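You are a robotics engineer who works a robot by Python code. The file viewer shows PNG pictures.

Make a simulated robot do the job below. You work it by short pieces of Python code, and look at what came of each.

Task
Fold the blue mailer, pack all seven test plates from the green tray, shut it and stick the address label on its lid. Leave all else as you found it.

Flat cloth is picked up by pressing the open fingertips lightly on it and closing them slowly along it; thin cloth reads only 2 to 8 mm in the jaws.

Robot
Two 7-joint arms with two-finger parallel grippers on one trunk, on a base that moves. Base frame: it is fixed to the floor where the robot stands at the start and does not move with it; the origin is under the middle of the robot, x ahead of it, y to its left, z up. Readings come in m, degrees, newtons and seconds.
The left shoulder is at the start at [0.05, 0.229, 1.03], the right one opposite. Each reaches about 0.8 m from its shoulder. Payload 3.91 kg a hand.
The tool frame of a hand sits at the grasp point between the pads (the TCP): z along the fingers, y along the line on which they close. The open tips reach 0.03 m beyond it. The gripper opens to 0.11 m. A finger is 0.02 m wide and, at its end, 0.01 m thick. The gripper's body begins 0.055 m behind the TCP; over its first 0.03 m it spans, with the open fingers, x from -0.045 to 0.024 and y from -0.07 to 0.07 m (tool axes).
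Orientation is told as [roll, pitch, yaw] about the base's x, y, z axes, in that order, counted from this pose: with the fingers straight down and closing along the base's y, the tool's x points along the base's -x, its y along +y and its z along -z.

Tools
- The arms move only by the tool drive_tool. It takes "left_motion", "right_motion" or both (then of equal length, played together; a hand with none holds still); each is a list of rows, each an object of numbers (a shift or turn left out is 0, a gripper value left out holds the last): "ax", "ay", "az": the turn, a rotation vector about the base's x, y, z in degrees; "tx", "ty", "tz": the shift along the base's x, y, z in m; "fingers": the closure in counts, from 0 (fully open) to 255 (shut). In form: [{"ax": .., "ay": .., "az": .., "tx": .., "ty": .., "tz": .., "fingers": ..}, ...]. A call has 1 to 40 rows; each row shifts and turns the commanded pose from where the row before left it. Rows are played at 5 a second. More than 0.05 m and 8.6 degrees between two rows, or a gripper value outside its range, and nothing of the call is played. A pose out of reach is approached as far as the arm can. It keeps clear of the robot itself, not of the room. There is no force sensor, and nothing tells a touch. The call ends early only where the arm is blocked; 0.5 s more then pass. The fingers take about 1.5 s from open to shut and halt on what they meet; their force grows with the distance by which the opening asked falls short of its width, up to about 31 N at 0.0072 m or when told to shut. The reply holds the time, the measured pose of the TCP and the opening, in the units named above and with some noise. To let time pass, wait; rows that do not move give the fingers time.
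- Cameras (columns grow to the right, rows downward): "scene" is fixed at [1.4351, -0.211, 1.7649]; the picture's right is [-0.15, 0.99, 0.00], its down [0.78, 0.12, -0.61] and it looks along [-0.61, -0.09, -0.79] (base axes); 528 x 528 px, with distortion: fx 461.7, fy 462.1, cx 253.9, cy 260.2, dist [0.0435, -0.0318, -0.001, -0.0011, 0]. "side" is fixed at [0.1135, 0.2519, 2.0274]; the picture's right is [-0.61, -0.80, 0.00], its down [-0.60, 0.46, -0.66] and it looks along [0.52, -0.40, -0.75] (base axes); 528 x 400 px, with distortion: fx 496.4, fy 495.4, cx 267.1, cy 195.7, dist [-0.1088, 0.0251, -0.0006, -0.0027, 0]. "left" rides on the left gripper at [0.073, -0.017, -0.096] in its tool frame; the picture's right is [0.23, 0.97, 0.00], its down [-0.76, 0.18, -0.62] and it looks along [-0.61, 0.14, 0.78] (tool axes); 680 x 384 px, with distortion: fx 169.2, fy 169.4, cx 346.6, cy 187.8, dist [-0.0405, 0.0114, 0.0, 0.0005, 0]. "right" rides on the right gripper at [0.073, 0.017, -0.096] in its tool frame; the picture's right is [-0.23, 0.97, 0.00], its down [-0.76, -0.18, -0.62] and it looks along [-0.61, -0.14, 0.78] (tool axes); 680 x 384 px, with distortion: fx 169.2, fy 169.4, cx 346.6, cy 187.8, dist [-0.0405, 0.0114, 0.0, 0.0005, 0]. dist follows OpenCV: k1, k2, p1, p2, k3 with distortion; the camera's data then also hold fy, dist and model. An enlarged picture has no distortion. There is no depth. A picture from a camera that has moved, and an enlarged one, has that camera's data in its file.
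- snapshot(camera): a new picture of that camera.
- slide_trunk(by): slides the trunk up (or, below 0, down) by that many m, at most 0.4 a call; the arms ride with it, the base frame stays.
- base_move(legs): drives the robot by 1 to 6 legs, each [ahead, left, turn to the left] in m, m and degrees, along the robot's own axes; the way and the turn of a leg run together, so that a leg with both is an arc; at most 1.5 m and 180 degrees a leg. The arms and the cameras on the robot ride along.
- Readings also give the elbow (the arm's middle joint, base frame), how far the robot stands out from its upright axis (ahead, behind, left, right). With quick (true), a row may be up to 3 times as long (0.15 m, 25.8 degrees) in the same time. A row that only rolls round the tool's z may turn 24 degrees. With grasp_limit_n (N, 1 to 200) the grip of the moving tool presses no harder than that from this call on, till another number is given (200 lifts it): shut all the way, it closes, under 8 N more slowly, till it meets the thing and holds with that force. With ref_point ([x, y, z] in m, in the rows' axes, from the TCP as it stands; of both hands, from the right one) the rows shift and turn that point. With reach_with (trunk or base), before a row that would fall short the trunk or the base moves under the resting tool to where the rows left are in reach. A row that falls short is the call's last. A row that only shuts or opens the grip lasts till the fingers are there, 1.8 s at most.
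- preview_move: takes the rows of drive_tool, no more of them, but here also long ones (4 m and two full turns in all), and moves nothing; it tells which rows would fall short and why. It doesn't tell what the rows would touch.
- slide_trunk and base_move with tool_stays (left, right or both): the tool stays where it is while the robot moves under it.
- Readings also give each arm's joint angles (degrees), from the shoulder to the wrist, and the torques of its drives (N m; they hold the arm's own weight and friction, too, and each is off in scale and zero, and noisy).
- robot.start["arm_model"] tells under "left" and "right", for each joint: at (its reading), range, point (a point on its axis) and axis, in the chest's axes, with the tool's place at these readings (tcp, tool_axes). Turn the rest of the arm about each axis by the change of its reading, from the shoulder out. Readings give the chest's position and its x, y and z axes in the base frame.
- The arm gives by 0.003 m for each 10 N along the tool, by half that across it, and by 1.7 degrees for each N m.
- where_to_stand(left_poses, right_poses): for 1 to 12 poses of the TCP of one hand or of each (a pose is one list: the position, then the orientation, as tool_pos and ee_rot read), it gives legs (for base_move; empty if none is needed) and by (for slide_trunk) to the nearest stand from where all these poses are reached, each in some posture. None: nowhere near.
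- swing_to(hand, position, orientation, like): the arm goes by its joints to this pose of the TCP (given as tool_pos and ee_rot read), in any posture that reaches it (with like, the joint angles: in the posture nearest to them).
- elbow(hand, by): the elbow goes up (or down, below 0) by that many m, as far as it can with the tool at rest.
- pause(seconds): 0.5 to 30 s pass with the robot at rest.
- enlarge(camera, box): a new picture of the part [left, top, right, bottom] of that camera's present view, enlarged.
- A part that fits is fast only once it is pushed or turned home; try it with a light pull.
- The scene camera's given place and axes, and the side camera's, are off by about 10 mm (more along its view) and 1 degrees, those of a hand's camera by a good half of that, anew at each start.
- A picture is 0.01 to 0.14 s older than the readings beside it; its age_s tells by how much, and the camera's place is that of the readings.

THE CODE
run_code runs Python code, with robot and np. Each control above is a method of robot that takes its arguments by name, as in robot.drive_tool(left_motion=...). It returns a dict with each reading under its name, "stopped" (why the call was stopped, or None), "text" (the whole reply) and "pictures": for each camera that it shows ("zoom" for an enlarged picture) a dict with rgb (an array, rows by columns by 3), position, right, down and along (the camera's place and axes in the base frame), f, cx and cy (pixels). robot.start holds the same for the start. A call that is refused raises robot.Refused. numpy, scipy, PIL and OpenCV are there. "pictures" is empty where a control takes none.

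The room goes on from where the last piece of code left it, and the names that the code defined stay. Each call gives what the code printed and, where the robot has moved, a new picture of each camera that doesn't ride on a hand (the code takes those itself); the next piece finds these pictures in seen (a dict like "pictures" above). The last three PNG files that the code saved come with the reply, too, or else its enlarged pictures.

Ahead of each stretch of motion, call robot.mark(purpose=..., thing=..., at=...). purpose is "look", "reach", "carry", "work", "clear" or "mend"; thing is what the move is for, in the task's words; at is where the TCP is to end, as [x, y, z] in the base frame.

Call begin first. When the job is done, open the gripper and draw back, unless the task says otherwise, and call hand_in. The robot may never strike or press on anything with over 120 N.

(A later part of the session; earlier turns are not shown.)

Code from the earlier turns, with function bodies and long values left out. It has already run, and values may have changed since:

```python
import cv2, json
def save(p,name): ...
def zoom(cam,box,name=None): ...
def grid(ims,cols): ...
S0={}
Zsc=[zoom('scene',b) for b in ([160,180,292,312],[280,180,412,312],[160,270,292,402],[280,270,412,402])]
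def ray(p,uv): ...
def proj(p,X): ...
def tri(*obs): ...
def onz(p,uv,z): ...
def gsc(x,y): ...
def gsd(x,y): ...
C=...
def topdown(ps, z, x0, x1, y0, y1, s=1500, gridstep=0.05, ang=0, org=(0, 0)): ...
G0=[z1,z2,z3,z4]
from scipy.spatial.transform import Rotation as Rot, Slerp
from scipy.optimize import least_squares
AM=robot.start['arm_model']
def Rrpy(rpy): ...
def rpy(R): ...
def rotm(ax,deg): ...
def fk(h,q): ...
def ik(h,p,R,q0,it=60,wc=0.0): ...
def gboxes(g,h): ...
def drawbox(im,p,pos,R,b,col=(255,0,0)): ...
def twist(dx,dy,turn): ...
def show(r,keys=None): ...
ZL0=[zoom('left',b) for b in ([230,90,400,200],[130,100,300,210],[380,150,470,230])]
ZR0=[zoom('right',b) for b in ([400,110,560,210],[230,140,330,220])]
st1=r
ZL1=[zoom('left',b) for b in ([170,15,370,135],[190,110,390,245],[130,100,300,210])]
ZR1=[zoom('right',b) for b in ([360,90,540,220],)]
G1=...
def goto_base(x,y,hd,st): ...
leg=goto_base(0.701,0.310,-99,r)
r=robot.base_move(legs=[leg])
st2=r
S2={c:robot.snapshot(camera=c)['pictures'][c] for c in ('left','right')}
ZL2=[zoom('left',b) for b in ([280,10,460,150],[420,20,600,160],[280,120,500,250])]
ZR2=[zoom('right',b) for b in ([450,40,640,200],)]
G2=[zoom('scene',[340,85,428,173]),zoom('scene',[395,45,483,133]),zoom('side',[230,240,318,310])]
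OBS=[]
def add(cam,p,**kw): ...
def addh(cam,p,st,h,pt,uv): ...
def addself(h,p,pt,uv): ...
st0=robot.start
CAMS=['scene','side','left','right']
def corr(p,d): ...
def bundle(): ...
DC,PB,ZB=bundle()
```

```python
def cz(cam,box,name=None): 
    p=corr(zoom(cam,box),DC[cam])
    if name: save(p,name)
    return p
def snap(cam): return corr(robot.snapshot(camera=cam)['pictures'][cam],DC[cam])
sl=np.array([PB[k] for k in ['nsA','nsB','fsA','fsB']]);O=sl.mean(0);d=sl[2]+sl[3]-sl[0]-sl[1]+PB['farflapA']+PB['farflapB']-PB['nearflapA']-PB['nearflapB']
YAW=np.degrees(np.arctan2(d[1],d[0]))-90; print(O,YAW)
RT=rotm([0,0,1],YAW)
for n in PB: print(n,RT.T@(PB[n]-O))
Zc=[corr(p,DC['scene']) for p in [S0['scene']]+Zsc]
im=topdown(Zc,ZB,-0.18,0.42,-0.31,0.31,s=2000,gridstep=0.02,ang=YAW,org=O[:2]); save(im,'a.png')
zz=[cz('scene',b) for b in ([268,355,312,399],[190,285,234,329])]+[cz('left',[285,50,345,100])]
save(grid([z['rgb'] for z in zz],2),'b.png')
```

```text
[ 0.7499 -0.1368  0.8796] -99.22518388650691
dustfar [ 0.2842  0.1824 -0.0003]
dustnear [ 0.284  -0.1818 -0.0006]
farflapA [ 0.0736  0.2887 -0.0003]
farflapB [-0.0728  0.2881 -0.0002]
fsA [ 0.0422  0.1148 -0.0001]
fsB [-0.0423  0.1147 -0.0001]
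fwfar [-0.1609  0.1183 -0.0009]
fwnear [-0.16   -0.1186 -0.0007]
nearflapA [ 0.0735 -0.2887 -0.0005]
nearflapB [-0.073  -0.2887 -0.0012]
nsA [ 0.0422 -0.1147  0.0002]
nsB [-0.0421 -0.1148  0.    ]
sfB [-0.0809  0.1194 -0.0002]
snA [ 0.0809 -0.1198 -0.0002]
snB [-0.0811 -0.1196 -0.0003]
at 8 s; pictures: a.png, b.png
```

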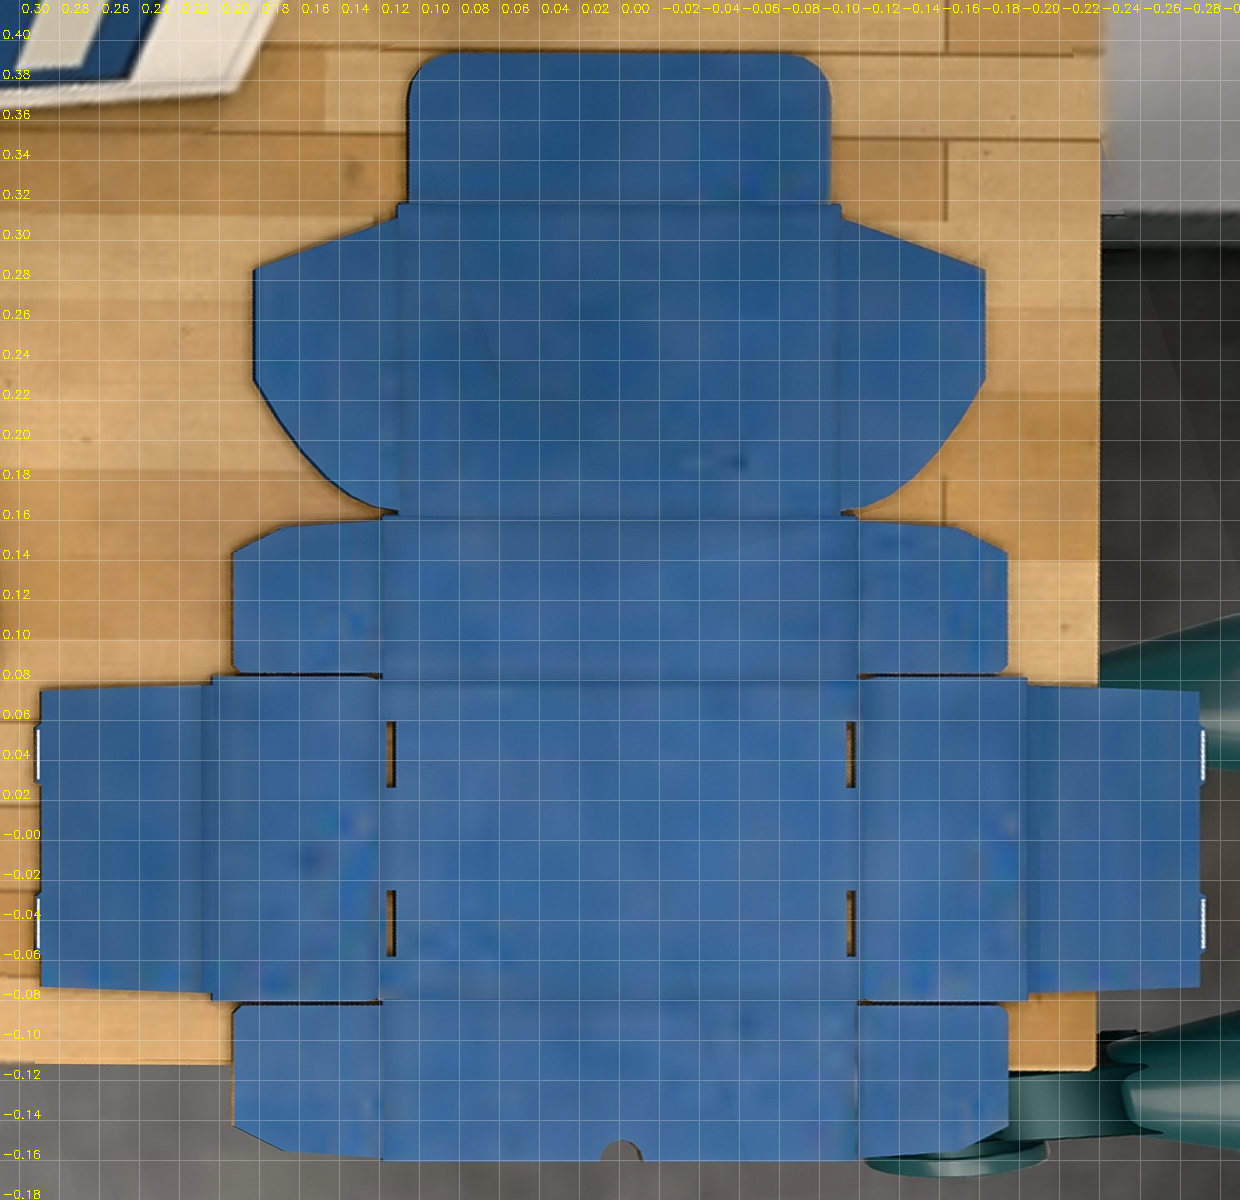

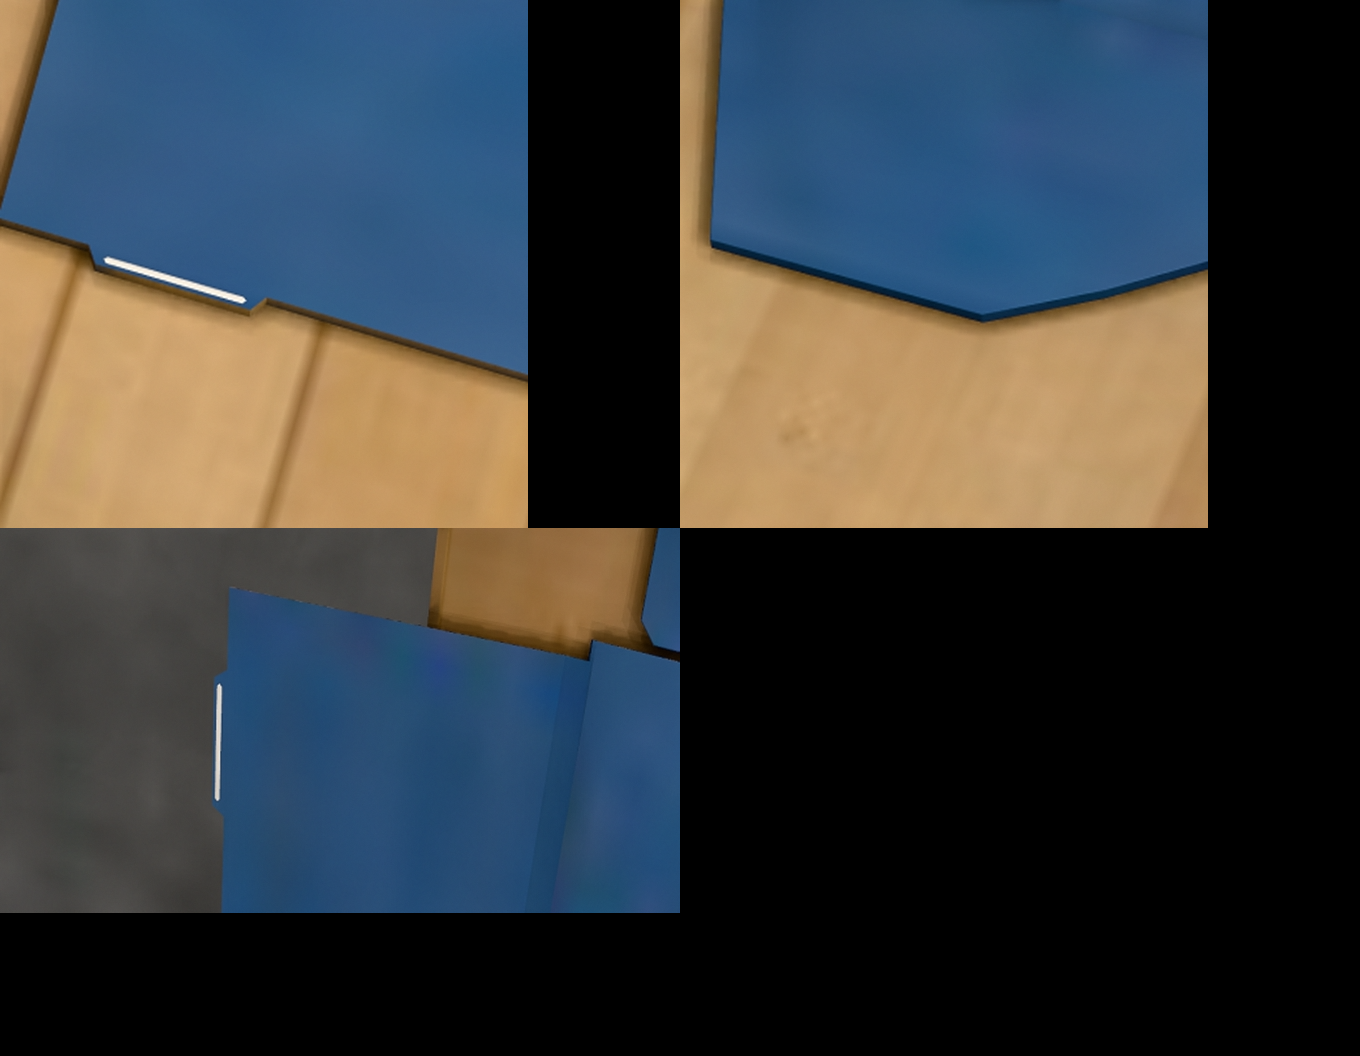

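```python
TH=0.0022; ZT=ZB-TH
OT=np.array([O[0],O[1],ZT])          # table frame: X ahead, Y left, Z above the table
def W(p): return OT+RT@np.array(p,float)
def T(p): return RT.T@(np.array(p,float)-OT)
def rect(x0,x1,y0,y1): return [(x0,y0),(x1,y0),(x1,y1),(x0,y1)]
PAN={'base':(None,None,None,rect(-.08,.08,-.1215,.1215)),
 'front':('base',(-.08,0),(0,1,0),rect(-.1605,-.08,-.119,.119)),
 'back':('base',(.08,0),(0,-1,0),rect(.08,.162,-.119,.119)),
 'lid':('back',(.162,0),(0,-1,0),rect(.162,.318,-.111,.111)),
 'tuck':('lid',(.318,0),(0,-1,0),[(.318,-.105),(.374,-.105),(.388,-.099),(.394,-.085),(.394,.085),(.388,.099),(.374,.105),(.318,.105)])}
for n,s in (('L',1),('R',-1)):
    ear=[(.083,.119),(.083,.19),(.087,.1935),(.144,.1935),(.156,.168),(.160,.119)]
    PAN['fear'+n]=('front',(0,s*.119),(s,0,0),[(-x,s*y) for x,y in ear])
    PAN['bear'+n]=('back',(0,s*.119),(s,0,0),[(x,s*y) for x,y in ear])
    PAN['dust'+n]=('lid',(0,s*.110),(s,0,0),[(x,s*y) for x,y in [(.165,.110),(.172,.135),(.185,.15),(.205,.166),(.23,.183),(.285,.183),(.311,.110)]])
    PAN['side'+n]=('base',(0,s*.1215),(s,0,0),rect(-.081,.081,s*.1215,s*.2035))
    PAN['strip'+n]=('side'+n,(0,s*.2035),(s,0,0),rect(-.0765,.0765,s*.2035,s*.21))
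    PAN['inner'+n]=('strip'+n,(0,s*.21),(s,0,0),[(-.0765,s*.21),(.0765,s*.21),(.0735,s*.289),(-.0735,s*.289)])
def frames(A):
    # A: hinge angles and x,y,z,yaw,roll,pitch of the base in the table frame
    Rb=Rot.from_euler('xyz',[A.get('roll',0),A.get('pitch',0),A.get('yaw',0)],degrees=True).as_matrix()
    F={'base':(Rb,np.array([A.get('x',0),A.get('y',0),A.get('z',0)+TH/2]))}
    for n,(par,hp,ax,poly) in PAN.items():
        if par is None: continue
        Rp,tp=F[par];Rh=rotm(ax,A.get(n,0));hp=np.array([*hp,0.])
        F[n]=(Rp@Rh,tp+Rp@(hp-Rh@hp))
    return F
def ppt(A,n,x,y,h=0.):
    R,t=frames(A)[n];return R@np.array([x,y,h])+t
def _samples(poly):
    P=np.array(poly);o=[]
    for a,b in zip(P,np.roll(P,-1,0)):
        k=int(np.linalg.norm(b-a)/0.003)+1;o+=[a+(b-a)*i/k for i in range(k)]
    c=(P*1e4).astype(np.float32)
    for x in np.arange(P[:,0].min(),P[:,0].max(),.005):
        for y in np.arange(P[:,1].min(),P[:,1].max(),.005):
            if cv2.pointPolygonTest(c,(float(x*1e4),float(y*1e4)),False)>0:o.append((x,y))
    return np.c_[np.array(o),np.zeros(len(o))]
SMP={n:_samples(v[3]) for n,v in PAN.items()}
GN=['tip+','fing+','blk+','tip-','fing-','blk-','body','motor','flange','wrist','cam']
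def sdbox(P,b):
    b=np.array(b);c=b.mean(1);hh=(b[:,1]-b[:,0])/2;q=np.abs(P-c)-hh
    return np.linalg.norm(np.maximum(q,0),axis=1)+np.minimum(q.max(1),0)
def boxpts(b,n=5):
    g=[np.linspace(*r,n) for r in b];return np.array(np.meshgrid(*g)).reshape(3,-1).T
TABLE=((-.114,.62),(-.240,1.4),(-.04,0))
def clear(h,pose,A,other=None,lim=0.006):
    p,R,g=pose;F=frames(A);out={};B=gboxes(g,h)
    for n in PAN:
        P=(SMP[n]@F[n][0].T+F[n][1]-p)@R
        for gn,b in zip(GN,B):
            d=sdbox(P,b).min()-TH/2
            if d<lim: out[gn+':'+n]=round(d*1000,1)
    for gn,b in zip(GN,B):
        P=boxpts(b)@R.T+p;d=sdbox(P,TABLE).min()
        if d<lim: out[gn+':table']=round(d*1000,1)
        if other is not None:
            Q=(P-other[0])@other[1]
            for gn2,b2 in zip(GN,gboxes(other[2],'left' if h=='right' else 'right')):
                d=sdbox(Q,b2).min()
                if d<lim+0.01: out[gn+':other_'+gn2]=round(d*1000,1)
    return {k:float(v) for k,v in out.items()}
def ori(z,x):
    z=np.array(z,float);z/=np.linalg.norm(z);x=np.array(x,float);x-=z*(x@z);x/=np.linalg.norm(x);return np.c_[x,np.cross(z,x),z]
def dirn(yaw,pitch): # yaw from ahead to the left, pitch below level
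    a,b=np.radians([yaw,pitch]);return np.array([np.cos(a)*np.cos(b),np.sin(a)*np.cos(b),-np.sin(b)])
def tip(p,R,g=0.,off=(0,0,.03)): return (np.array(p,float)-R@np.array(off),R,g)
def meas(h,st): return (T(st[h+'_tool_pos']),RT.T@Rrpy(st[h+'_ee_rot']),st[h+'_finger_gap'])
def ang(Ra,Rb): return np.degrees(np.linalg.norm(Rot.from_matrix(Rb@Ra.T).as_rotvec()))
def lerp(a,b,t): return (a[0]+(b[0]-a[0])*t,Rot.from_rotvec(Rot.from_matrix(b[1]@a[1].T).as_rotvec()*t).as_matrix()@a[1],a[2]+(b[2]-a[2])*t)
def path(keys,step=0.035,astep=7.,blend=0.,n=None):
    # poses after keys[0], evenly spread; corners rounded by up to 'blend' m
    K=list(keys);D=[K[0]]
    for i in range(1,len(K)):
        if i<len(K)-1 and blend>0:
            la=max(np.linalg.norm(K[i][0]-K[i-1][0]),1e-6);lb=max(np.linalg.norm(K[i+1][0]-K[i][0]),1e-6)
            a=lerp(K[i],K[i-1],min(.5,blend/la));b=lerp(K[i],K[i+1],min(.5,blend/lb))
            D+=[lerp(lerp(a,K[i],t),lerp(K[i],b,t),t) for t in np.linspace(0,1,9)]
        else: D.append(K[i])
    c=np.r_[0,np.cumsum([max(np.linalg.norm(b[0]-a[0])/step,ang(a[1],b[1])/astep,abs(b[2]-a[2])/0.016,1e-9) for a,b in zip(D,D[1:])])]
    n=n or max(1,int(np.ceil(c[-1]-1e-6)));out=[]
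    for s in np.linspace(0,c[-1],n+1)[1:]:
        i=min(np.searchsorted(c,s,side='right')-1,len(D)-2);out.append(lerp(D[i],D[i+1],(s-c[i])/(c[i+1]-c[i])))
    return out
def torows(cur,P):
    rows=[]
    for q in P:
        t=RT@(q[0]-cur[0]);a=RT@np.degrees(Rot.from_matrix(q[1]@cur[1].T).as_rotvec())
        rows.append(dict(tx=float(t[0]),ty=float(t[1]),tz=float(t[2]),ax=float(a[0]),ay=float(a[1]),az=float(a[2]),fingers=float(np.clip(255*(1-q[2]/.11),0,255))));cur=q
    return rows
ST=r;CMD={h:meas(h,ST)[:2]+(0.11,) for h in AM}
def preview(left=None,right=None):
    for h,P in (('left',left),('right',right)):
        if P:
            if len(P)>40: P=[P[i] for i in np.linspace(0,len(P)-1,40).round().astype(int)]
            print(h,len(P),robot.preview_move(**{h+'_motion':torows(CMD[h],P)})['text'])
def report():
    for h in AM:
        m=meas(h,ST);print(h,'tcp',m[0],'err mm',np.round((m[0]-CMD[h][0])*1000,1),'rot',np.round(np.degrees(Rot.from_matrix(m[1]@CMD[h][1].T).as_rotvec()),1),'gap',m[2],'q',ST[h+'_joint angles'])
def go(left=None,right=None,quiet=False,**kw):
    global ST
    Ps={h:list(P) for h,P in (('left',left),('right',right)) if P};n=max(len(P) for P in Ps.values())
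    for P in Ps.values(): P+=[P[-1]]*(n-len(P))
    for i in range(0,n,40):
        ST=robot.drive_tool(**{h+'_motion':torows(CMD[h],P[i:i+40]) for h,P in Ps.items()},**kw)
        for h,P in Ps.items(): CMD[h]=P[i:i+40][-1]
        if ST['stopped']:
            print('STOPPED',ST['stopped'],ST['text']);report()
            for h in Ps: CMD[h]=meas(h,ST)[:2]+(CMD[h][2],)
            raise RuntimeError('stopped')
    if not quiet: report()
def mark(purpose,thing,pose): robot.mark(purpose=purpose,thing=thing,at=[float(v) for v in W(pose[0])])
def chest(st=None):
    st=st or ST;return T(st['chest position']),RT.T@np.array(st['chest axes']).T
def iksim(h,P,q0=None,ch=None,every=1):
    c,Rc=ch or chest();q=np.array(q0 if q0 is not None else ST[h+'_joint angles']);out=[]
    for i,(p,R,g) in enumerate(P):
        q,e,m=ik(h,Rc.T@(p-c),Rc.T@R,q,it=25,wc=0.08);el=fk(h,q)[2][3]
        out.append(q)
        if every and (i%every==0 or i==len(P)-1): print(i,np.round(q).astype(int),'err %.4f margin %.0f'%(e,m),'elbow',np.round(Rc@el+c,2))
    return out
def overlay(p,A,names=None,col=(255,255,0),hands=False):
    im=p['rgb'].copy();F=frames(A)
    for n in names or PAN:
        P=np.c_[np.array(PAN[n][3]),np.zeros(len(PAN[n][3]))]@F[n][0].T+F[n][1]
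        P=np.concatenate([np.linspace(a,b,6) for a,b in zip(P,np.roll(P,-1,0))])@RT.T+OT
        if ((P-p['position'])@p['along']).min()<0.01: continue
        cv2.polylines(im,[np.round(proj(p,P)*16).astype(np.int32)],True,col,1,cv2.LINE_AA,4)
    return im
print(chest()); report()
A=dict(x=0,y=0)
RL1=ori(dirn(0,60),(-1,0,0))
holdL=tip((-.03,.065,TH),RL1,0.06,off=(.01,0,.03))
PL=path([CMD['left'],(holdL[0]+[-.02,0,.06],RL1,.06),(holdL[0]+[0,0,.01],RL1,.06)],blend=.03)
iksim('left',PL,every=3); preview(left=PL)
A=dict(x=-.02,y=-.095)
def rodR(p,yaw,pitch,g=0.): return tip(p,ori(dirn(yaw,pitch),(0,0,1)),g)
under=rodR((.225,-.252,-.026),70,25)
PR=path([CMD['right'],rodR((.19,-.34,.06),70,30),rodR((.205,-.305,-.026),70,25),under],blend=.02)
iksim('right',PR,every=3); preview(right=PR)
for P in PR[-6:]: print(clear('right',P,A))
```

```text
(array([-0.4269, -0.1215,  0.1519]), array([[ 0.9997,  0.0241,  0.0002],
       [-0.0241,  0.9997, -0.0003],
       [-0.0003,  0.0002,  1.    ]]))
left tcp [-0.017  -0.1942  0.2823] err mm [0. 0. 0.] rot [0. 0. 0.] gap 0.1099 q [125.9, -5.8, -79.2, 53.0, -63.1, 115.2, -111.7]
right tcp [-0.1363 -0.5032  0.2103] err mm [0. 0. 0.] rot [0. 0. 0.] gap 0.1099 q [3.7, 112.9, 30.4, 110.4, -54.4, 110.6, -147.4]
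0 [ 129    3  -87   67  -57  107 -110] err 0.0000 margin 8 elbow [-0.13  0.1   0.35]
3 [ 132   23  -94   99  -62   93 -103] err 0.0000 margin 22 elbow [-0.15  0.2   0.35]
6 [128  41 -96 123 -77  88 -98] err 0.0000 margin 21 elbow [-0.17  0.29  0.3 ]
9 [118  59 -98 140 -98  85 -98] err 0.0000 margin 4 elbow [-0.21  0.36  0.23]
10 [ 112   59  -99  139 -105   83  -97] err 0.0000 margin 5 elbow [-0.2   0.36  0.21]
left 11 every row is in reach
0 [   1  118   27  107  -50  105 -145] err 0.0000 margin 10 elbow [-0.37 -0.62  0.3 ]
3 [ -14  123   29   98  -41   97 -134] err 0.0000 margin 18 elbow [-0.33 -0.61  0.32]
6 [ -29  126   34   88  -32   90 -123] err 0.0000 margin 21 elbow [-0.28 -0.6   0.31]
9 [ -40  129   37   80  -22   83 -114] err 0.0000 margin 18 elbow [-0.24 -0.59  0.3 ]
12 [ -50  133   38   73  -11   74 -105] err 0.0000 margin 14 elbow [-0.21 -0.57  0.28]
15 [-57 137  37  68   3  63 -98] err 0.0000 margin 9 elbow [-0.18 -0.56  0.27]
18 [ -66  144   34   65   21   54 -103] err 0.0097 margin 0 elbow [-0.15 -0.53  0.24]
21 [ -66  147   34   62   35   50 -111] err 0.1112 margin 0 elbow [-0.14 -0.52  0.24]
right 22 right hand would fall short: row 20, 21, 22 (row 20: joint 1, 2 at its end (1 is at the shoulder); short by 0.023 m and 1.0 degrees; another posture of the arm reaches the last pose; with reach_with the robot looks for a place from which the rows are in reach)
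{}
{}
{}
{}
{}
{'tip+:dustR': 4.4, 'fing+:dustR': 1.8, 'tip-:dustR': 4.3, 'fing-:dustR': 1.0, 'tip-:table': 4.6}
at 8 s; pictures: scene, side
```

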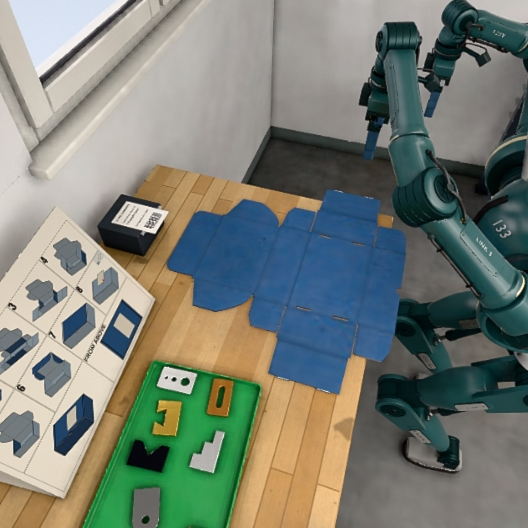

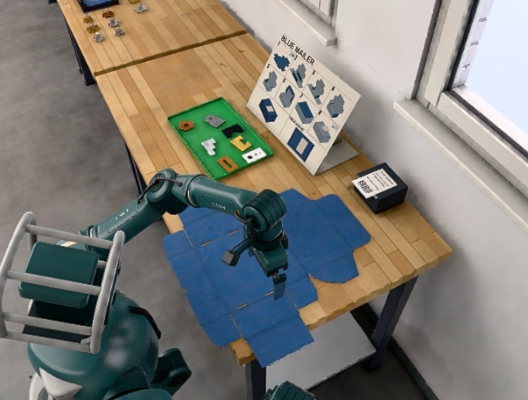

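```python
rng=np.random.default_rng(0)
def branches(h,pose,ch,n=30):
    c,Rc=ch;rg=np.array(AM[h]['range']);S=[]
    for k in range(n):
        q,e,m=ik(h,Rc.T@(pose[0]-c),Rc.T@pose[1],rng.uniform(rg[:,0],rg[:,1])*0.8,it=90,wc=0.15)
        if e<1e-3 and m>3 and all(np.abs(q-s).max()>35 for s in S): S.append(q)
    return S
def trybr(h,keys,ch,n=30):
    P=path(keys,step=.05,astep=12)
    rg=np.array(AM[h]['range'])
    for q in branches(h,keys[0],ch,n):
        Q=np.array(iksim(h,P,q,ch,every=0));c,Rc=ch
        e=max(np.linalg.norm(Rc@fk(h,a)[0]+c-p[0])+ang(Rc@fk(h,a)[1],p[1])/300 for a,p in zip(Q,P))
        print(np.round(q).astype(int),'elbow',np.round(Rc@fk(h,q)[2][3]+c,2),'maxerr %.3f'%e,'min',np.round(Q.min(0)).astype(int),'max',np.round(Q.max(0)).astype(int))
ch=(chest()[0]+[0,0,.07],chest()[1])
DOWN=ori((0,0,-1),(-1,0,0))
by=np.array([0,-.095,0])
keysR=[rodR((.21,-.34,.05),70,28),rodR((.245,-.252,-.026),70,25),rodR(by+(0,-.13,.14),100,20),rodR(by+(0,-.3,.14),90,20),rodR(by+(-.14,-.3,0.03),75,0),rodR(by+(-.14,-.108,-.02),75,-12),rodR(by+(-.05,-.10,.06),90,25),
 rodR(by+(0,-.33,.03),90,25),rodR(by+(0,-.27,-.02),90,25),rodR(by+(0,-.13,.07),90,30),tip(by+(0,-.1,.13),DOWN),tip(by+(0,-.117,.03),DOWN)]
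trybr('right',keysR,ch)
def rodL(p,yaw,pitch,g=0.): return tip(p,ori(dirn(yaw,pitch),(0,0,1)),g)
print()
keysL=[holdL,(holdL[0]+by,RL1,.06),tip(by+(0,.065,0),DOWN),tip(by+(0,.065,.15),DOWN),rodL(by+(0,.3,.1),-90,25),rodL(by+(0,.27,0),-90,25),rodL(by+(0,.13,.07),-90,30),tip(by+(0,.1,.13),DOWN),tip(by+(0,.117,.03),DOWN)]
trybr('left',keysL,ch)
```

```text
[ 58  32 -28  56 -81  79 -67] elbow [-0.15 -0.51  0.09] maxerr 0.000 min [   1   22 -101   45  -80   31 -150] max [112  99 -31 124  16  92 -59]
[  99   -6  125   56  118   99 -120] elbow [-0.07 -0.34  0.26] maxerr 0.922 min [  89  -19  125   45  -63 -115 -172] max [170 147 147 144 155 115 172]
[ 106   35 -144   56 -158  -58   75] elbow [-0.13 -0.53  0.28] maxerr 0.206 min [  29  -16 -147   45 -164  -76   11] max [ 161   97  -78  124 -152  -28   77]
[ 81  44 -86  56 -33  60 -80] elbow [-0.15 -0.56  0.18] maxerr 0.000 min [  14   25 -101   45  -79   30 -157] max [112  97 -64 124  18  92 -61]
[ 55  27 -17  56  90 -85 113] elbow [-0.15 -0.49  0.08] maxerr 0.000 min [-27  15 -97  45  89 -96  72] max [108  62  30 124 137 -67 135]
[  88  -11  100   56  -38 -108   68] elbow [-0.07 -0.32  0.21] maxerr 0.332 min [  81  -23  103   45 -126 -115  -29] max [161  28 147 124 -33 -53  69]

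[ 75  59 -80 140  53 -89  81] elbow [-0.19  0.36  0.18] maxerr 0.000 min [ 47  32 -97  85  53 -98  69] max [112  81 -49 138 152 -64 115]
[  92   59  -98  140 -124   82  -94] elbow [-0.19  0.36  0.22] maxerr 0.000 min [  67   32 -101   85 -124   58 -112] max [115  81 -75 138 -25  95 -72]
[-48 135  38 140  59 -58 102] elbow [-0.18  0.31  0.36] maxerr 0.045 min [-66 102  39  85  62 -86  61] max [-49 147  71 138 164 -49 109]
[  41   48  -43  140   44 -107   65] elbow [-0.21  0.32  0.07] maxerr 0.000 min [  47   32  -97   85   44 -108   69] max [112  81 -49 138 152 -64 115]
[ -48  136   37  140 -121   57  -77] elbow [-0.18  0.31  0.37] maxerr 0.035 min [ -66  109   16   85 -118   48 -126] max [-40 147  70 138   6  85 -70]
at 8 s; pictures: none, as the robot has not moved
```

```python
holdL=tip((-.03,.055,TH),RL1,0.06,off=(.01,0,.03))
def up(p,d): return (p[0]+np.array(d if np.ndim(d) else [0,0,d]),p[1],p[2])
def avg(n=6):
    R=[robot.snapshot(camera='side') for i in range(n)]
    s=dict(R[-1])
    for k in s:
        if k.endswith(('tool_pos','torques','finger_gap','joint angles')) or k=='chest position': s[k]=np.mean([a[k] for a in R],0)
    for h in AM: s[h+'_ee_rot']=rpy(Rot.from_matrix([Rrpy(a[h+'_ee_rot']) for a in R]).mean().as_matrix())
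    return s
print(robot.snapshot(camera='side').keys())
mark('reach','blue mailer',holdL)
ST=robot.slide_trunk(by=0.07)
try:
    ST=avg(10)
except Exception as e: print(e)
CMD={h:meas(h,ST)[:2]+(0.11,) for h in AM}; print(CMD,chest())
PL=path([CMD['left'],up(holdL,[-.015,-.02,.07]),up(holdL,.004)],blend=.04)
preview(left=PL)
go(left=PL)
```

```text
dict_keys(['stopped', 'text', 'taken', 'pictures'])
'left_ee_rot'
{'left': (array([-0.0173, -0.1949,  0.3503]), array([[-0.9997,  0.024 ,  0.    ],
       [ 0.024 ,  0.9997,  0.    ],
       [ 0.    ,  0.    , -1.    ]]), 0.11), 'right': (array([-0.1346, -0.5022,  0.2793]), array([[-0.9998,  0.0222,  0.    ],
       [ 0.0222,  0.9998,  0.    ],
       [ 0.    ,  0.    , -1.    ]]), 0.11)} (array([-0.4267, -0.1199,  0.2219]), array([[ 0.9997,  0.0243,  0.0001],
       [-0.0243,  0.9997, -0.0001],
       [-0.0002,  0.0001,  1.    ]]))
left 12 every row is in reach
left tcp [-0.0378  0.0556  0.0379] err mm [-1.4  0.6  0.7] rot [-0.  -0.1 -0.2] gap 0.0599 q [111.1, 53.4, -117.8, 140.3, -121.4, 73.5, -86.0]
right tcp [-0.1349 -0.502   0.2798] err mm [-0.2  0.2  0.5] rot [0. 0. 0.] gap 0.1099 q [3.7, 112.9, 30.2, 110.5, -54.4, 110.5, -147.4]
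at 13 s; pictures: scene, side
```

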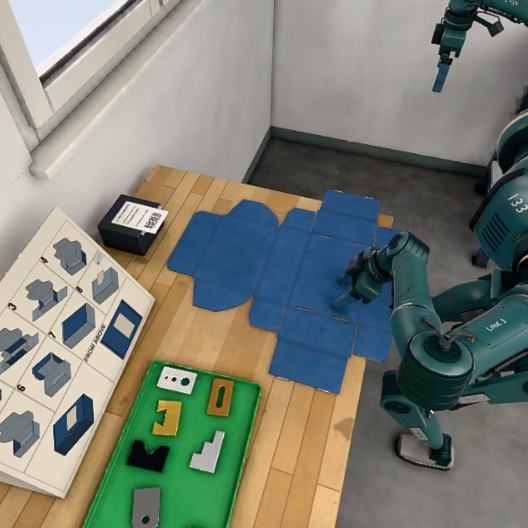

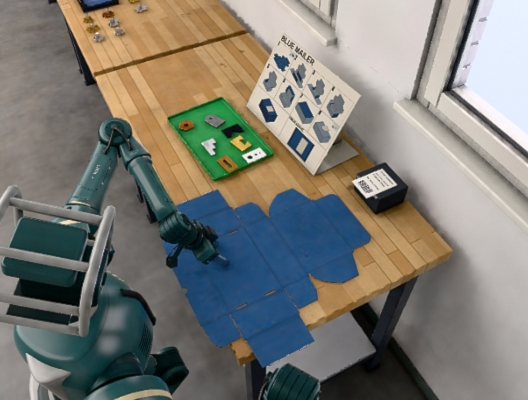

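```python
RCT={}
for h in AM:
    p0=robot.start['pictures'][h];s=-1 if h=='left' else 1
    RCT[h]=(Rrpy(robot.start[h+'_ee_rot']).T@np.array([p0['right'],p0['down'],p0['along']]).T,np.array([.073,.017*s,-.096]))
def camtcp(h,n=5):
    o=[]
    for i in range(n):
        p=robot.snapshot(camera=h)['pictures'][h];R=np.array([p['right'],p['down'],p['along']]).T@RCT[h][0].T
        o.append(T(p['position']-R@RCT[h][1]))
    return np.array(o)
print((camtcp('left')-CMD['left'][0])*1000); print(ST['left_joint torques'])
go(left=[up(holdL,0.001),up(holdL,-0.0015)]);print(ST['left_joint torques'])
print((camtcp('left')-CMD['left'][0])*1000)
a=snap('left');b=cz('scene',[310,250,398,338])
save(grid([overlay(a,{}),b['rgb']],2),'a.png')
```

```text
[[-0.355  -1.9545 -0.3223]
 [-0.355  -1.9545 -0.3223]
 [-0.355  -1.9545 -0.3223]
 [-0.355  -1.9545 -0.3223]
 [-0.355  -1.9545 -0.3223]]
[10.12, -0.92, 5.74, -0.59, -0.36, 0.13, -0.02]
left tcp [-0.0374  0.0552  0.0371] err mm [-1.1  0.2  5.4] rot [-0.  -0.4 -0.3] gap 0.0599 q [110.7, 53.3, -118.0, 140.3, -122.4, 73.5, -85.6]
right tcp [-0.1354 -0.5036  0.2801] err mm [-0.8 -1.4  0.8] rot [-0.  -0.1  0. ] gap 0.1099 q [3.7, 112.9, 30.2, 110.5, -54.4, 110.5, -147.3]
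[6.96, -1.66, 3.47, -2.01, -0.12, -0.27, -0.08]
[[-0.8486 -0.5582  3.6481]
 [-0.8486 -0.5582  3.6481]
 [-0.8486 -0.5582  3.6481]
 [-0.8486 -0.5582  3.6481]
 [-0.8486 -0.5582  3.6481]]
at 13 s; pictures: scene, side, a.png
```

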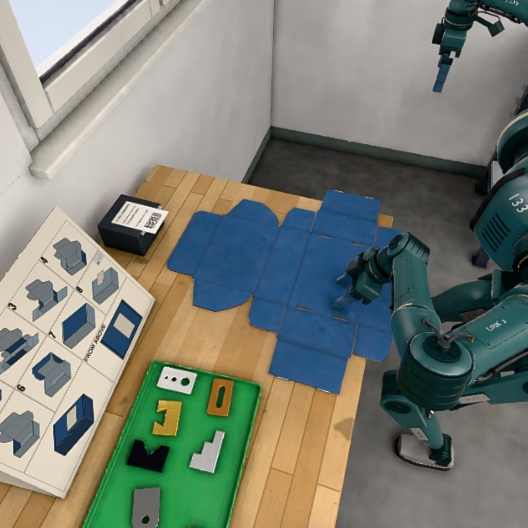

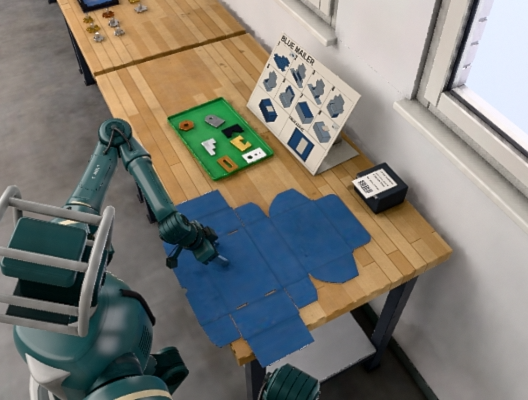

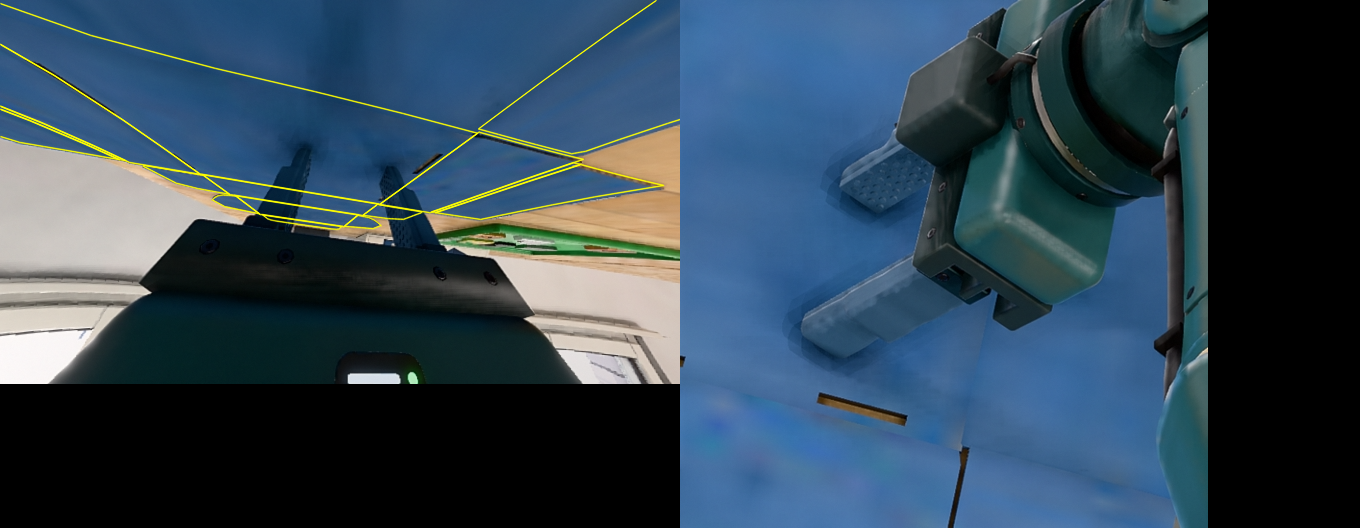

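```python
def force(h,tau0,st=None):
    st=st or ST;p,R,pts,axs=fk(h,np.array(st[h+'_joint angles']));J=np.cross(axs,p+R[:,2]*.03-pts)
    return chest(st)[1]@np.linalg.lstsq(J,-(np.array(st[h+'_joint torques'])-tau0),rcond=None)[0]
tauL=np.array([10.12,-0.92,5.74,-0.59,-0.36,0.13,-0.02]);print(force('left',tauL))
tgt=up(holdL,[0,-.095,0.0])
mark('carry','blue mailer',tgt)
go(left=[up(holdL,[0,-.004,0])]+path([up(holdL,[0,-.004,0]),tgt],step=.013))
print(ST['left_joint torques'])
def top(cam,box,A=None,z=None,rng_=(-.2,.42,-.42,.32),s=1300):
    p=cz(cam,box);return topdown([p],z or ZB,*rng_,s=s,gridstep=.05,ang=YAW,org=OT[:2])
A=dict(x=0,y=-.095)
a=cz('scene',[150,140,430,420]);b=cz('side',[150,180,420,390])
save(grid([overlay(a,A),overlay(b,A)],2),'a.png')
```

```text
[-6.3746  2.7378 12.7456]
left tcp [-0.0352 -0.0404  0.0362] err mm [ 1.2 -0.4  3. ] rot [0. 0. 0.] gap 0.0602 q [107.0, 30.9, -111.2, 132.4, -117.5, 78.6, -72.2]
right tcp [-0.1353 -0.5034  0.2802] err mm [-0.7 -1.2  0.9] rot [0. 0. 0.] gap 0.1099 q [3.7, 113.0, 30.3, 110.4, -54.4, 110.6, -147.4]
[9.52, -1.6, 4.64, -0.61, 0.01, -0.49, 0.15]
at 15 s; pictures: scene, side, a.png
```

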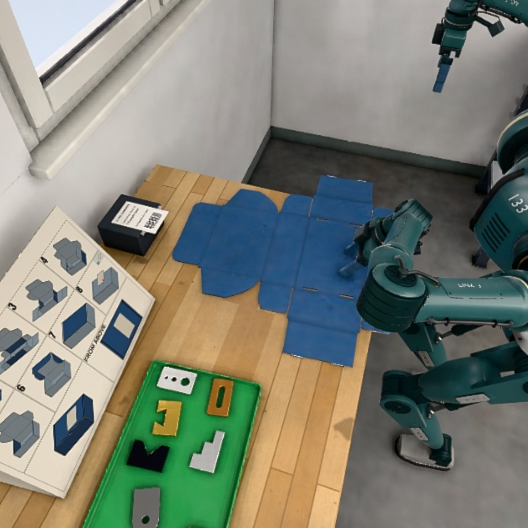

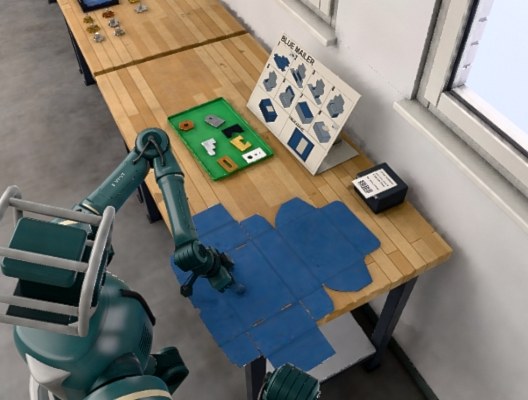

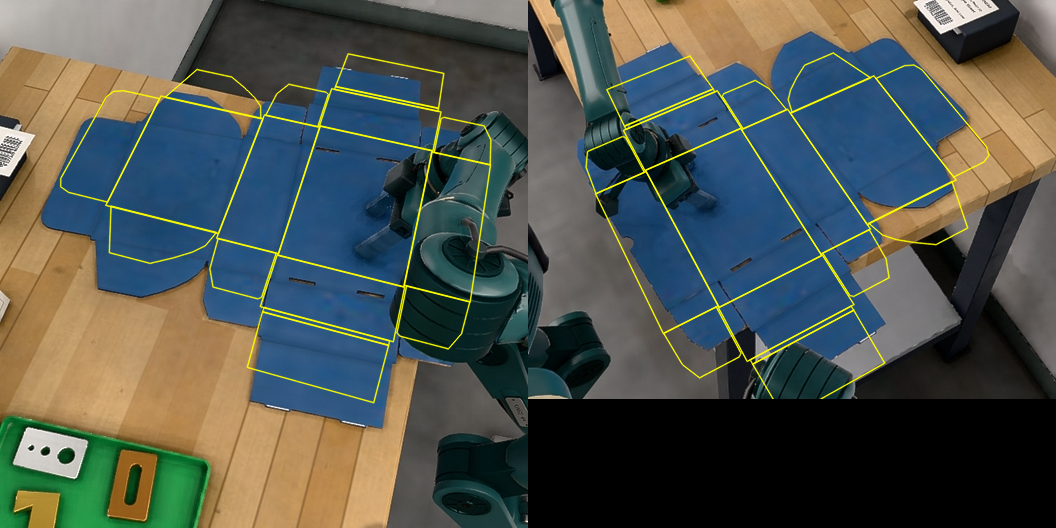

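```python
a=cz('scene',[250,170,400,370]);b=cz('scene',[165,170,310,315]);c=cz('side',[180,250,350,380])
im=topdown([b,a],ZB,-0.18,0.42,-0.40,0.28,s=1600,gridstep=0.02,ang=YAW,org=O[:2]); save(im,'a.png')
def tdpt(u,v,x1=.42,y1=.28,s=1600): return np.array([x1-(v+.5)/s,y1-(u+.5)/s])
```

```text
at 15 s; pictures: a.png
```

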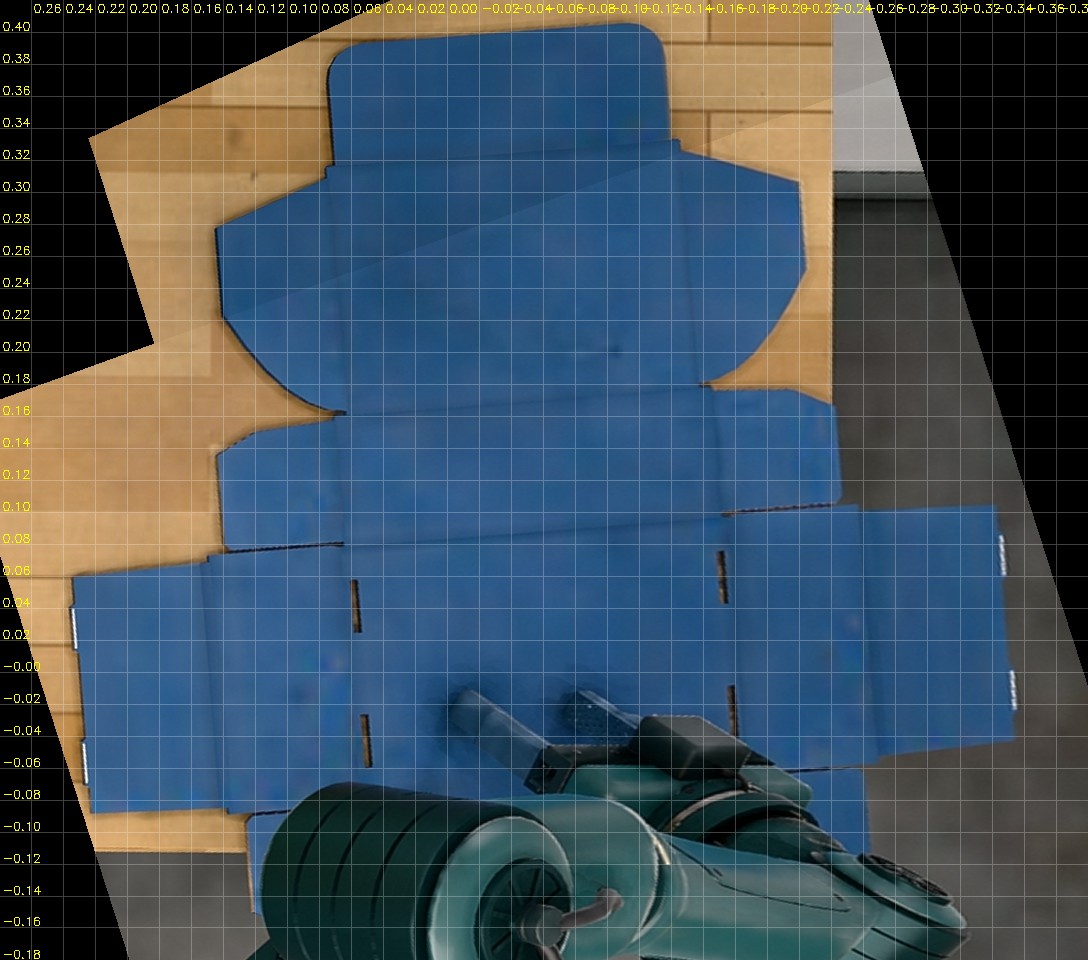

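```python
def turn(p,deg,about,ax=(0,0,1)):
    R=rotm(ax,deg);a=np.array(about,float);return (a+R@(p[0]-a),R@p[1],p[2])
c0=up(CMD['left'],-.002)
tgt=up(turn(c0,-5.5,(-.03,-.04,0)),[-.008,-.042,0])
mark('carry','blue mailer',tgt)
go(left=[c0]+path([c0,tgt],step=.008,astep=1.2))
print(ST['left_joint torques'])
a=cz('scene',[250,150,400,360]);b=cz('scene',[165,160,310,305])
im=topdown([b,a],ZB,-0.18,0.42,-0.42,0.26,s=1600,gridstep=0.02,ang=YAW,org=O[:2]); save(im,'a.png')
```

```text
left tcp [-0.0451 -0.0792  0.0358] err mm [-0.8  2.2  4.6] rot [ 0.1 -0.3  0.5] gap 0.0599 q [105.7, 24.0, -109.1, 130.2, -117.3, 78.7, -72.4]
right tcp [-0.136  -0.5033  0.2807] err mm [-1.3 -1.1  1.4] rot [-0.1 -0.1 -0. ] gap 0.1099 q [3.7, 113.0, 30.3, 110.4, -54.4, 110.5, -147.4]
[6.98, -2.51, 3.64, -0.73, 0.4, -1.46, -0.08]
at 17 s; pictures: scene, side, a.png
```

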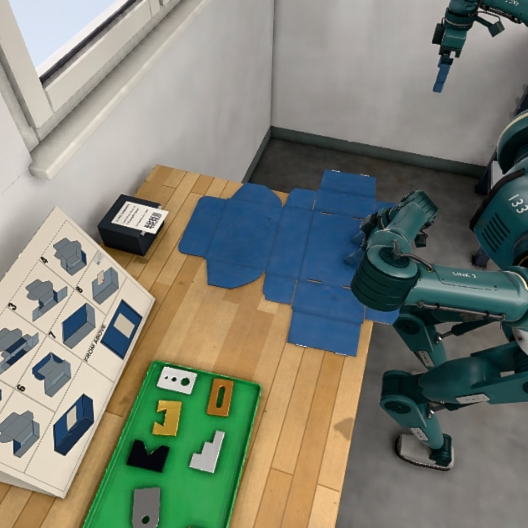

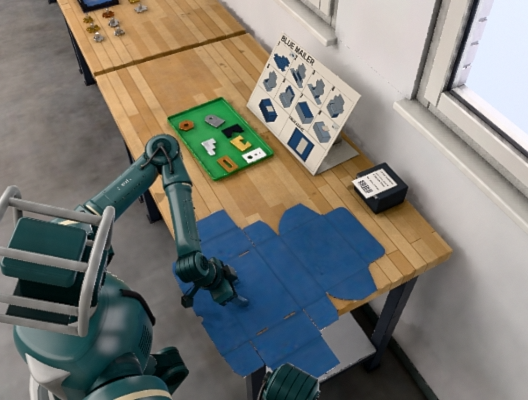

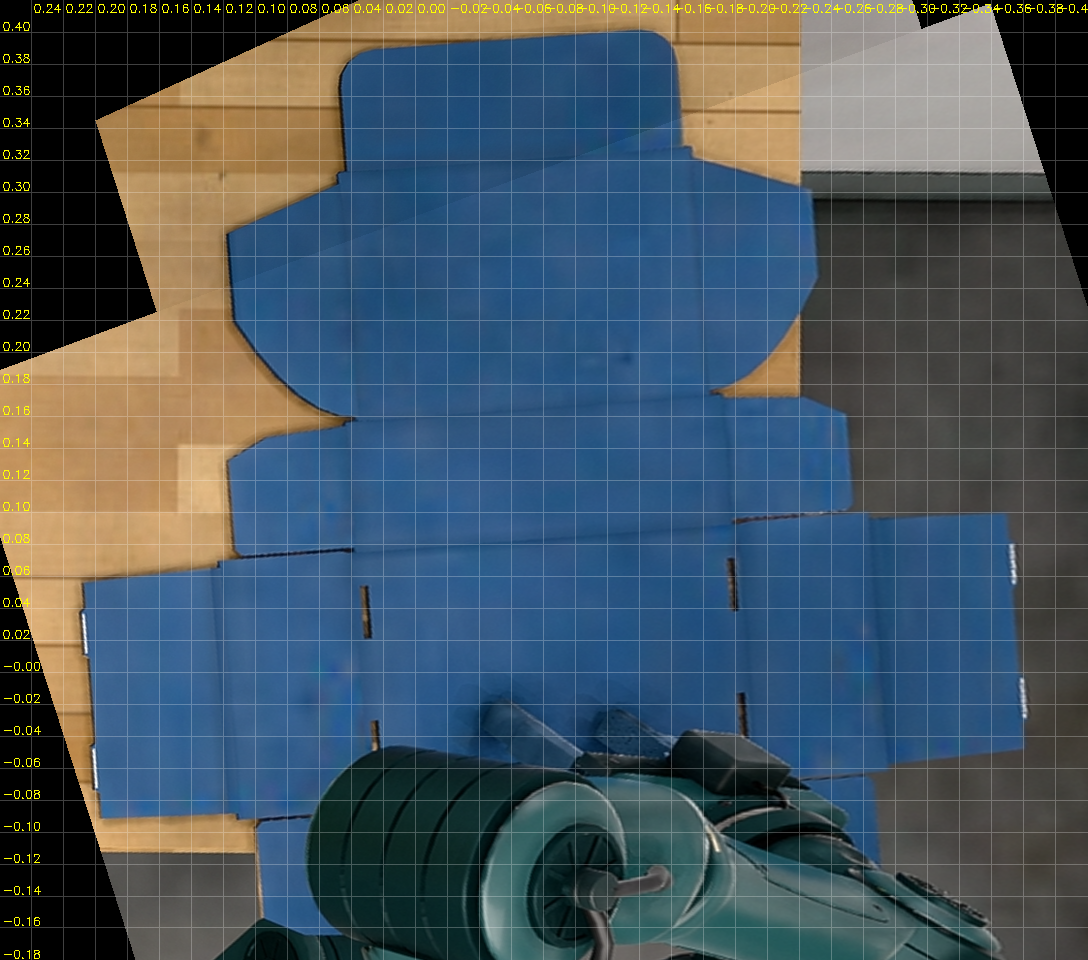

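```python
c0=CMD['left'];tgt=up(c0,[0,-.038,0])
mark('carry','blue mailer',tgt)
go(left=path([c0,tgt],step=.008))
a=cz('scene',[250,150,400,360]);b=cz('scene',[165,160,310,305])
im=topdown([b,a],ZB,-0.18,0.42,-0.42,0.26,s=1600,gridstep=0.02,ang=YAW,org=O[:2]); save(im,'a.png')
pre=rodR((.215,-.35,.05),70,28)
c,Rc=chest();qpre,e,m=ik('right',Rc.T@(pre[0]-c),Rc.T@pre[1],[81,44,-86,56,-33,60,-80],wc=.05);print(qpre,e,m)
q0=np.array(ST['right_joint angles'])
for t in np.linspace(0,1,7):
    p,R,pts,_=fk('right',q0+(qpre-q0)*t);print(np.round(Rc@p+c,3),np.round(Rc@pts[3]+c,3))
```

```text
left tcp [-0.0445 -0.1183  0.0375] err mm [-0.2  1.1  6.3] rot [-0.  -0.2  0. ] gap 0.0602 q [104.6, 16.7, -107.0, 124.8, -115.4, 79.8, -71.2]
right tcp [-0.1358 -0.5035  0.2806] err mm [-1.2 -1.3  1.3] rot [-0.  -0.1  0. ] gap 0.1099 q [3.7, 113.0, 30.3, 110.4, -54.3, 110.6, -147.4]
[ 78.8428  42.5224 -81.6946  51.5119 -35.9087  63.8976 -80.7017] 4.386988348899322e-16 49.511870669047795
[-0.137 -0.502  0.281] [-0.382 -0.631  0.354]
[-0.104 -0.539  0.248] [-0.39  -0.653  0.29 ]
[-0.055 -0.556  0.203] [-0.371 -0.66   0.228]
[ 0.009 -0.543  0.151] [-0.328 -0.652  0.179]
[ 0.08  -0.498  0.106] [-0.27  -0.63   0.153]
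[ 0.146 -0.434  0.075] [-0.207 -0.596  0.153]
[ 0.206 -0.375  0.064] [-0.15  -0.551  0.179]
at 19 s; pictures: scene, side, a.png
```

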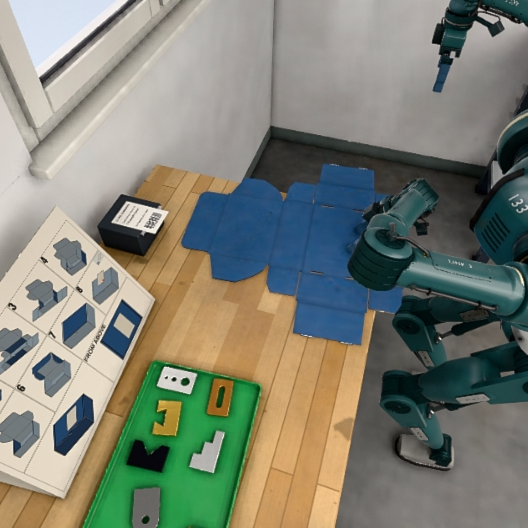

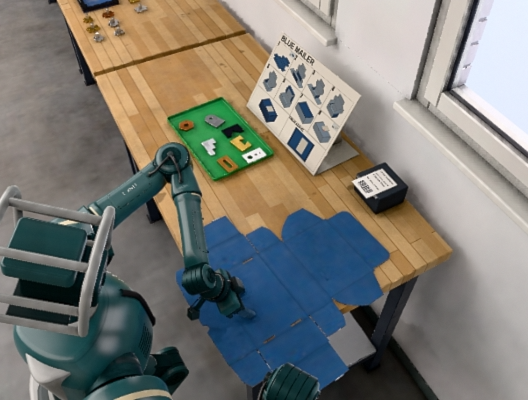

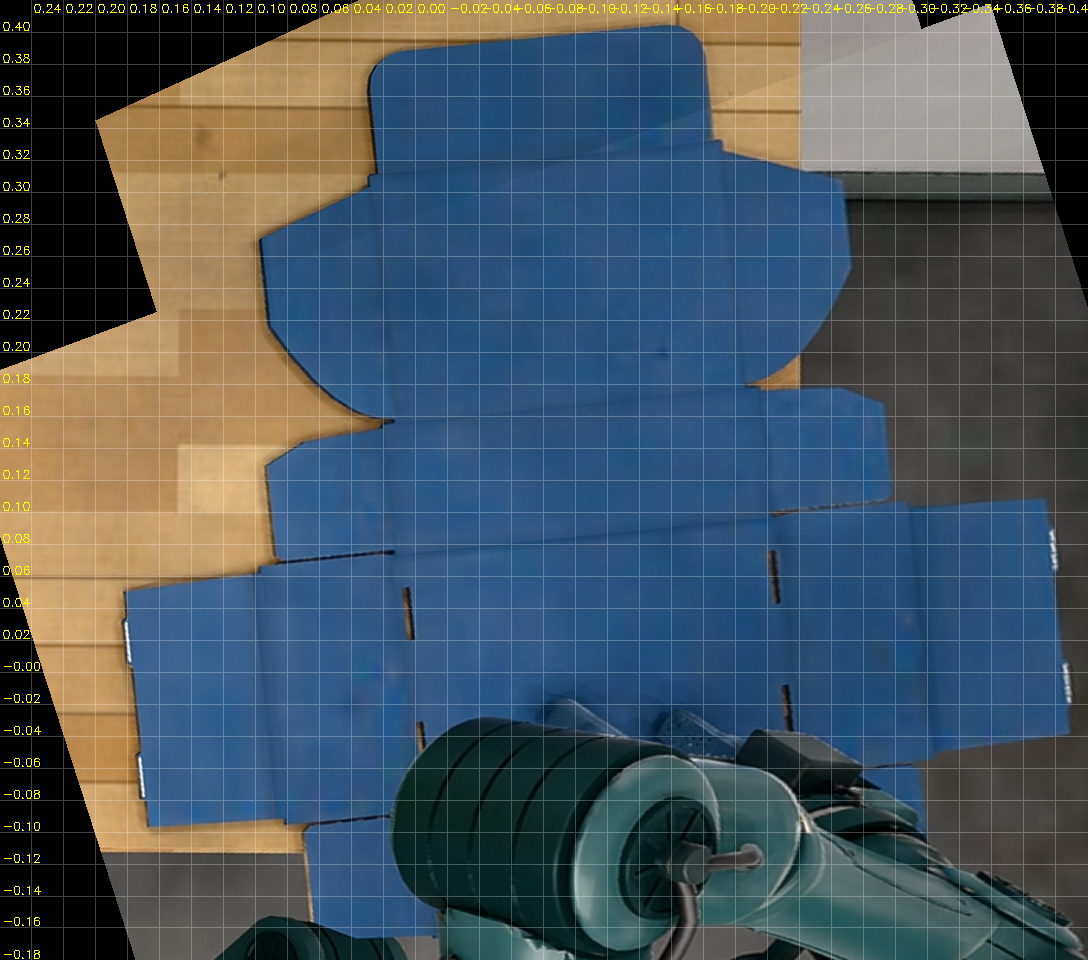

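```python
A=dict(x=.0058,y=-.1135,yaw=5.6)
def BP(p,A_=None):
    a=A_ or A;return np.array([a['x'],a['y'],0])+rotm((0,0,1),a.get('yaw',0))@np.array(p,float)
def BR(R,A_=None): return rotm((0,0,1),(A_ or A).get('yaw',0))@R
def swing(h,pose,like=None):
    global ST
    kw=dict(hand=h,position=[float(v) for v in W(pose[0])],orientation=[float(v) for v in rpy(RT@pose[1])])
    if like is not None: kw['like']=[float(v) for v in like]
    ST=robot.swing_to(**kw);CMD[h]=(pose[0],pose[1],CMD[h][2]);print(ST['stopped']);report()
under=rodR((.256,-.254,-.022),67,26)
low=rodR((.243,-.288,-.018),67,26)
pre=rodR((.215,-.355,.04),67,26)
for P in (up(low,.03),low,under): print(clear('right',P,A,lim=.012))
c,Rc=chest()
for P in (under,pre):
    qpre,e,m=ik('right',Rc.T@(P[0]-c),Rc.T@P[1],[81,44,-86,56,-33,60,-80],wc=.05);print(qpre,e,m)
mark('reach','blue mailer back wall',under)
swing('right',pre,qpre)
P=path([CMD['right'],(low[0]+[-.008,-.018,.02],low[1],0.0)],step=.02);preview(right=P+[low,under])
for p in P: print(clear('right',p,A,lim=.012))
```

```text
{}
{}
{'tip+:dustR': 1.3, 'fing+:dustR': 2.6, 'tip-:dustR': 1.6, 'fing-:dustR': 3.1, 'tip+:table': 10.0, 'tip-:table': 6.1}
[ 72.1295  26.2092 -80.7433  39.3988 -35.0047  53.996  -85.4406] 2.4645824145248377e-16 37.39878477259398
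[ 76.1964  44.6755 -80.6712  54.5681 -34.411   59.5132 -81.2298] 4.108942720920425e-16 52.56807532705822
None
left tcp [-0.0442 -0.119   0.036 ] err mm [0.1 0.4 4.8] rot [-0.2 -0.4 -0.2] gap 0.0599 q [105.0, 16.4, -107.6, 124.7, -115.4, 79.1, -70.8]
right tcp [ 0.2045 -0.38    0.0536] err mm [ 0.  -0.2  0.5] rot [0.1 0.1 0.2] gap 0.1099 q [74.3, 44.4, -76.7, 54.7, -37.7, 60.3, -79.8]
right 9 every row is in reach
{}
{}
{}
{}
{}
{}
{}
at 22 s; pictures: scene, side
```

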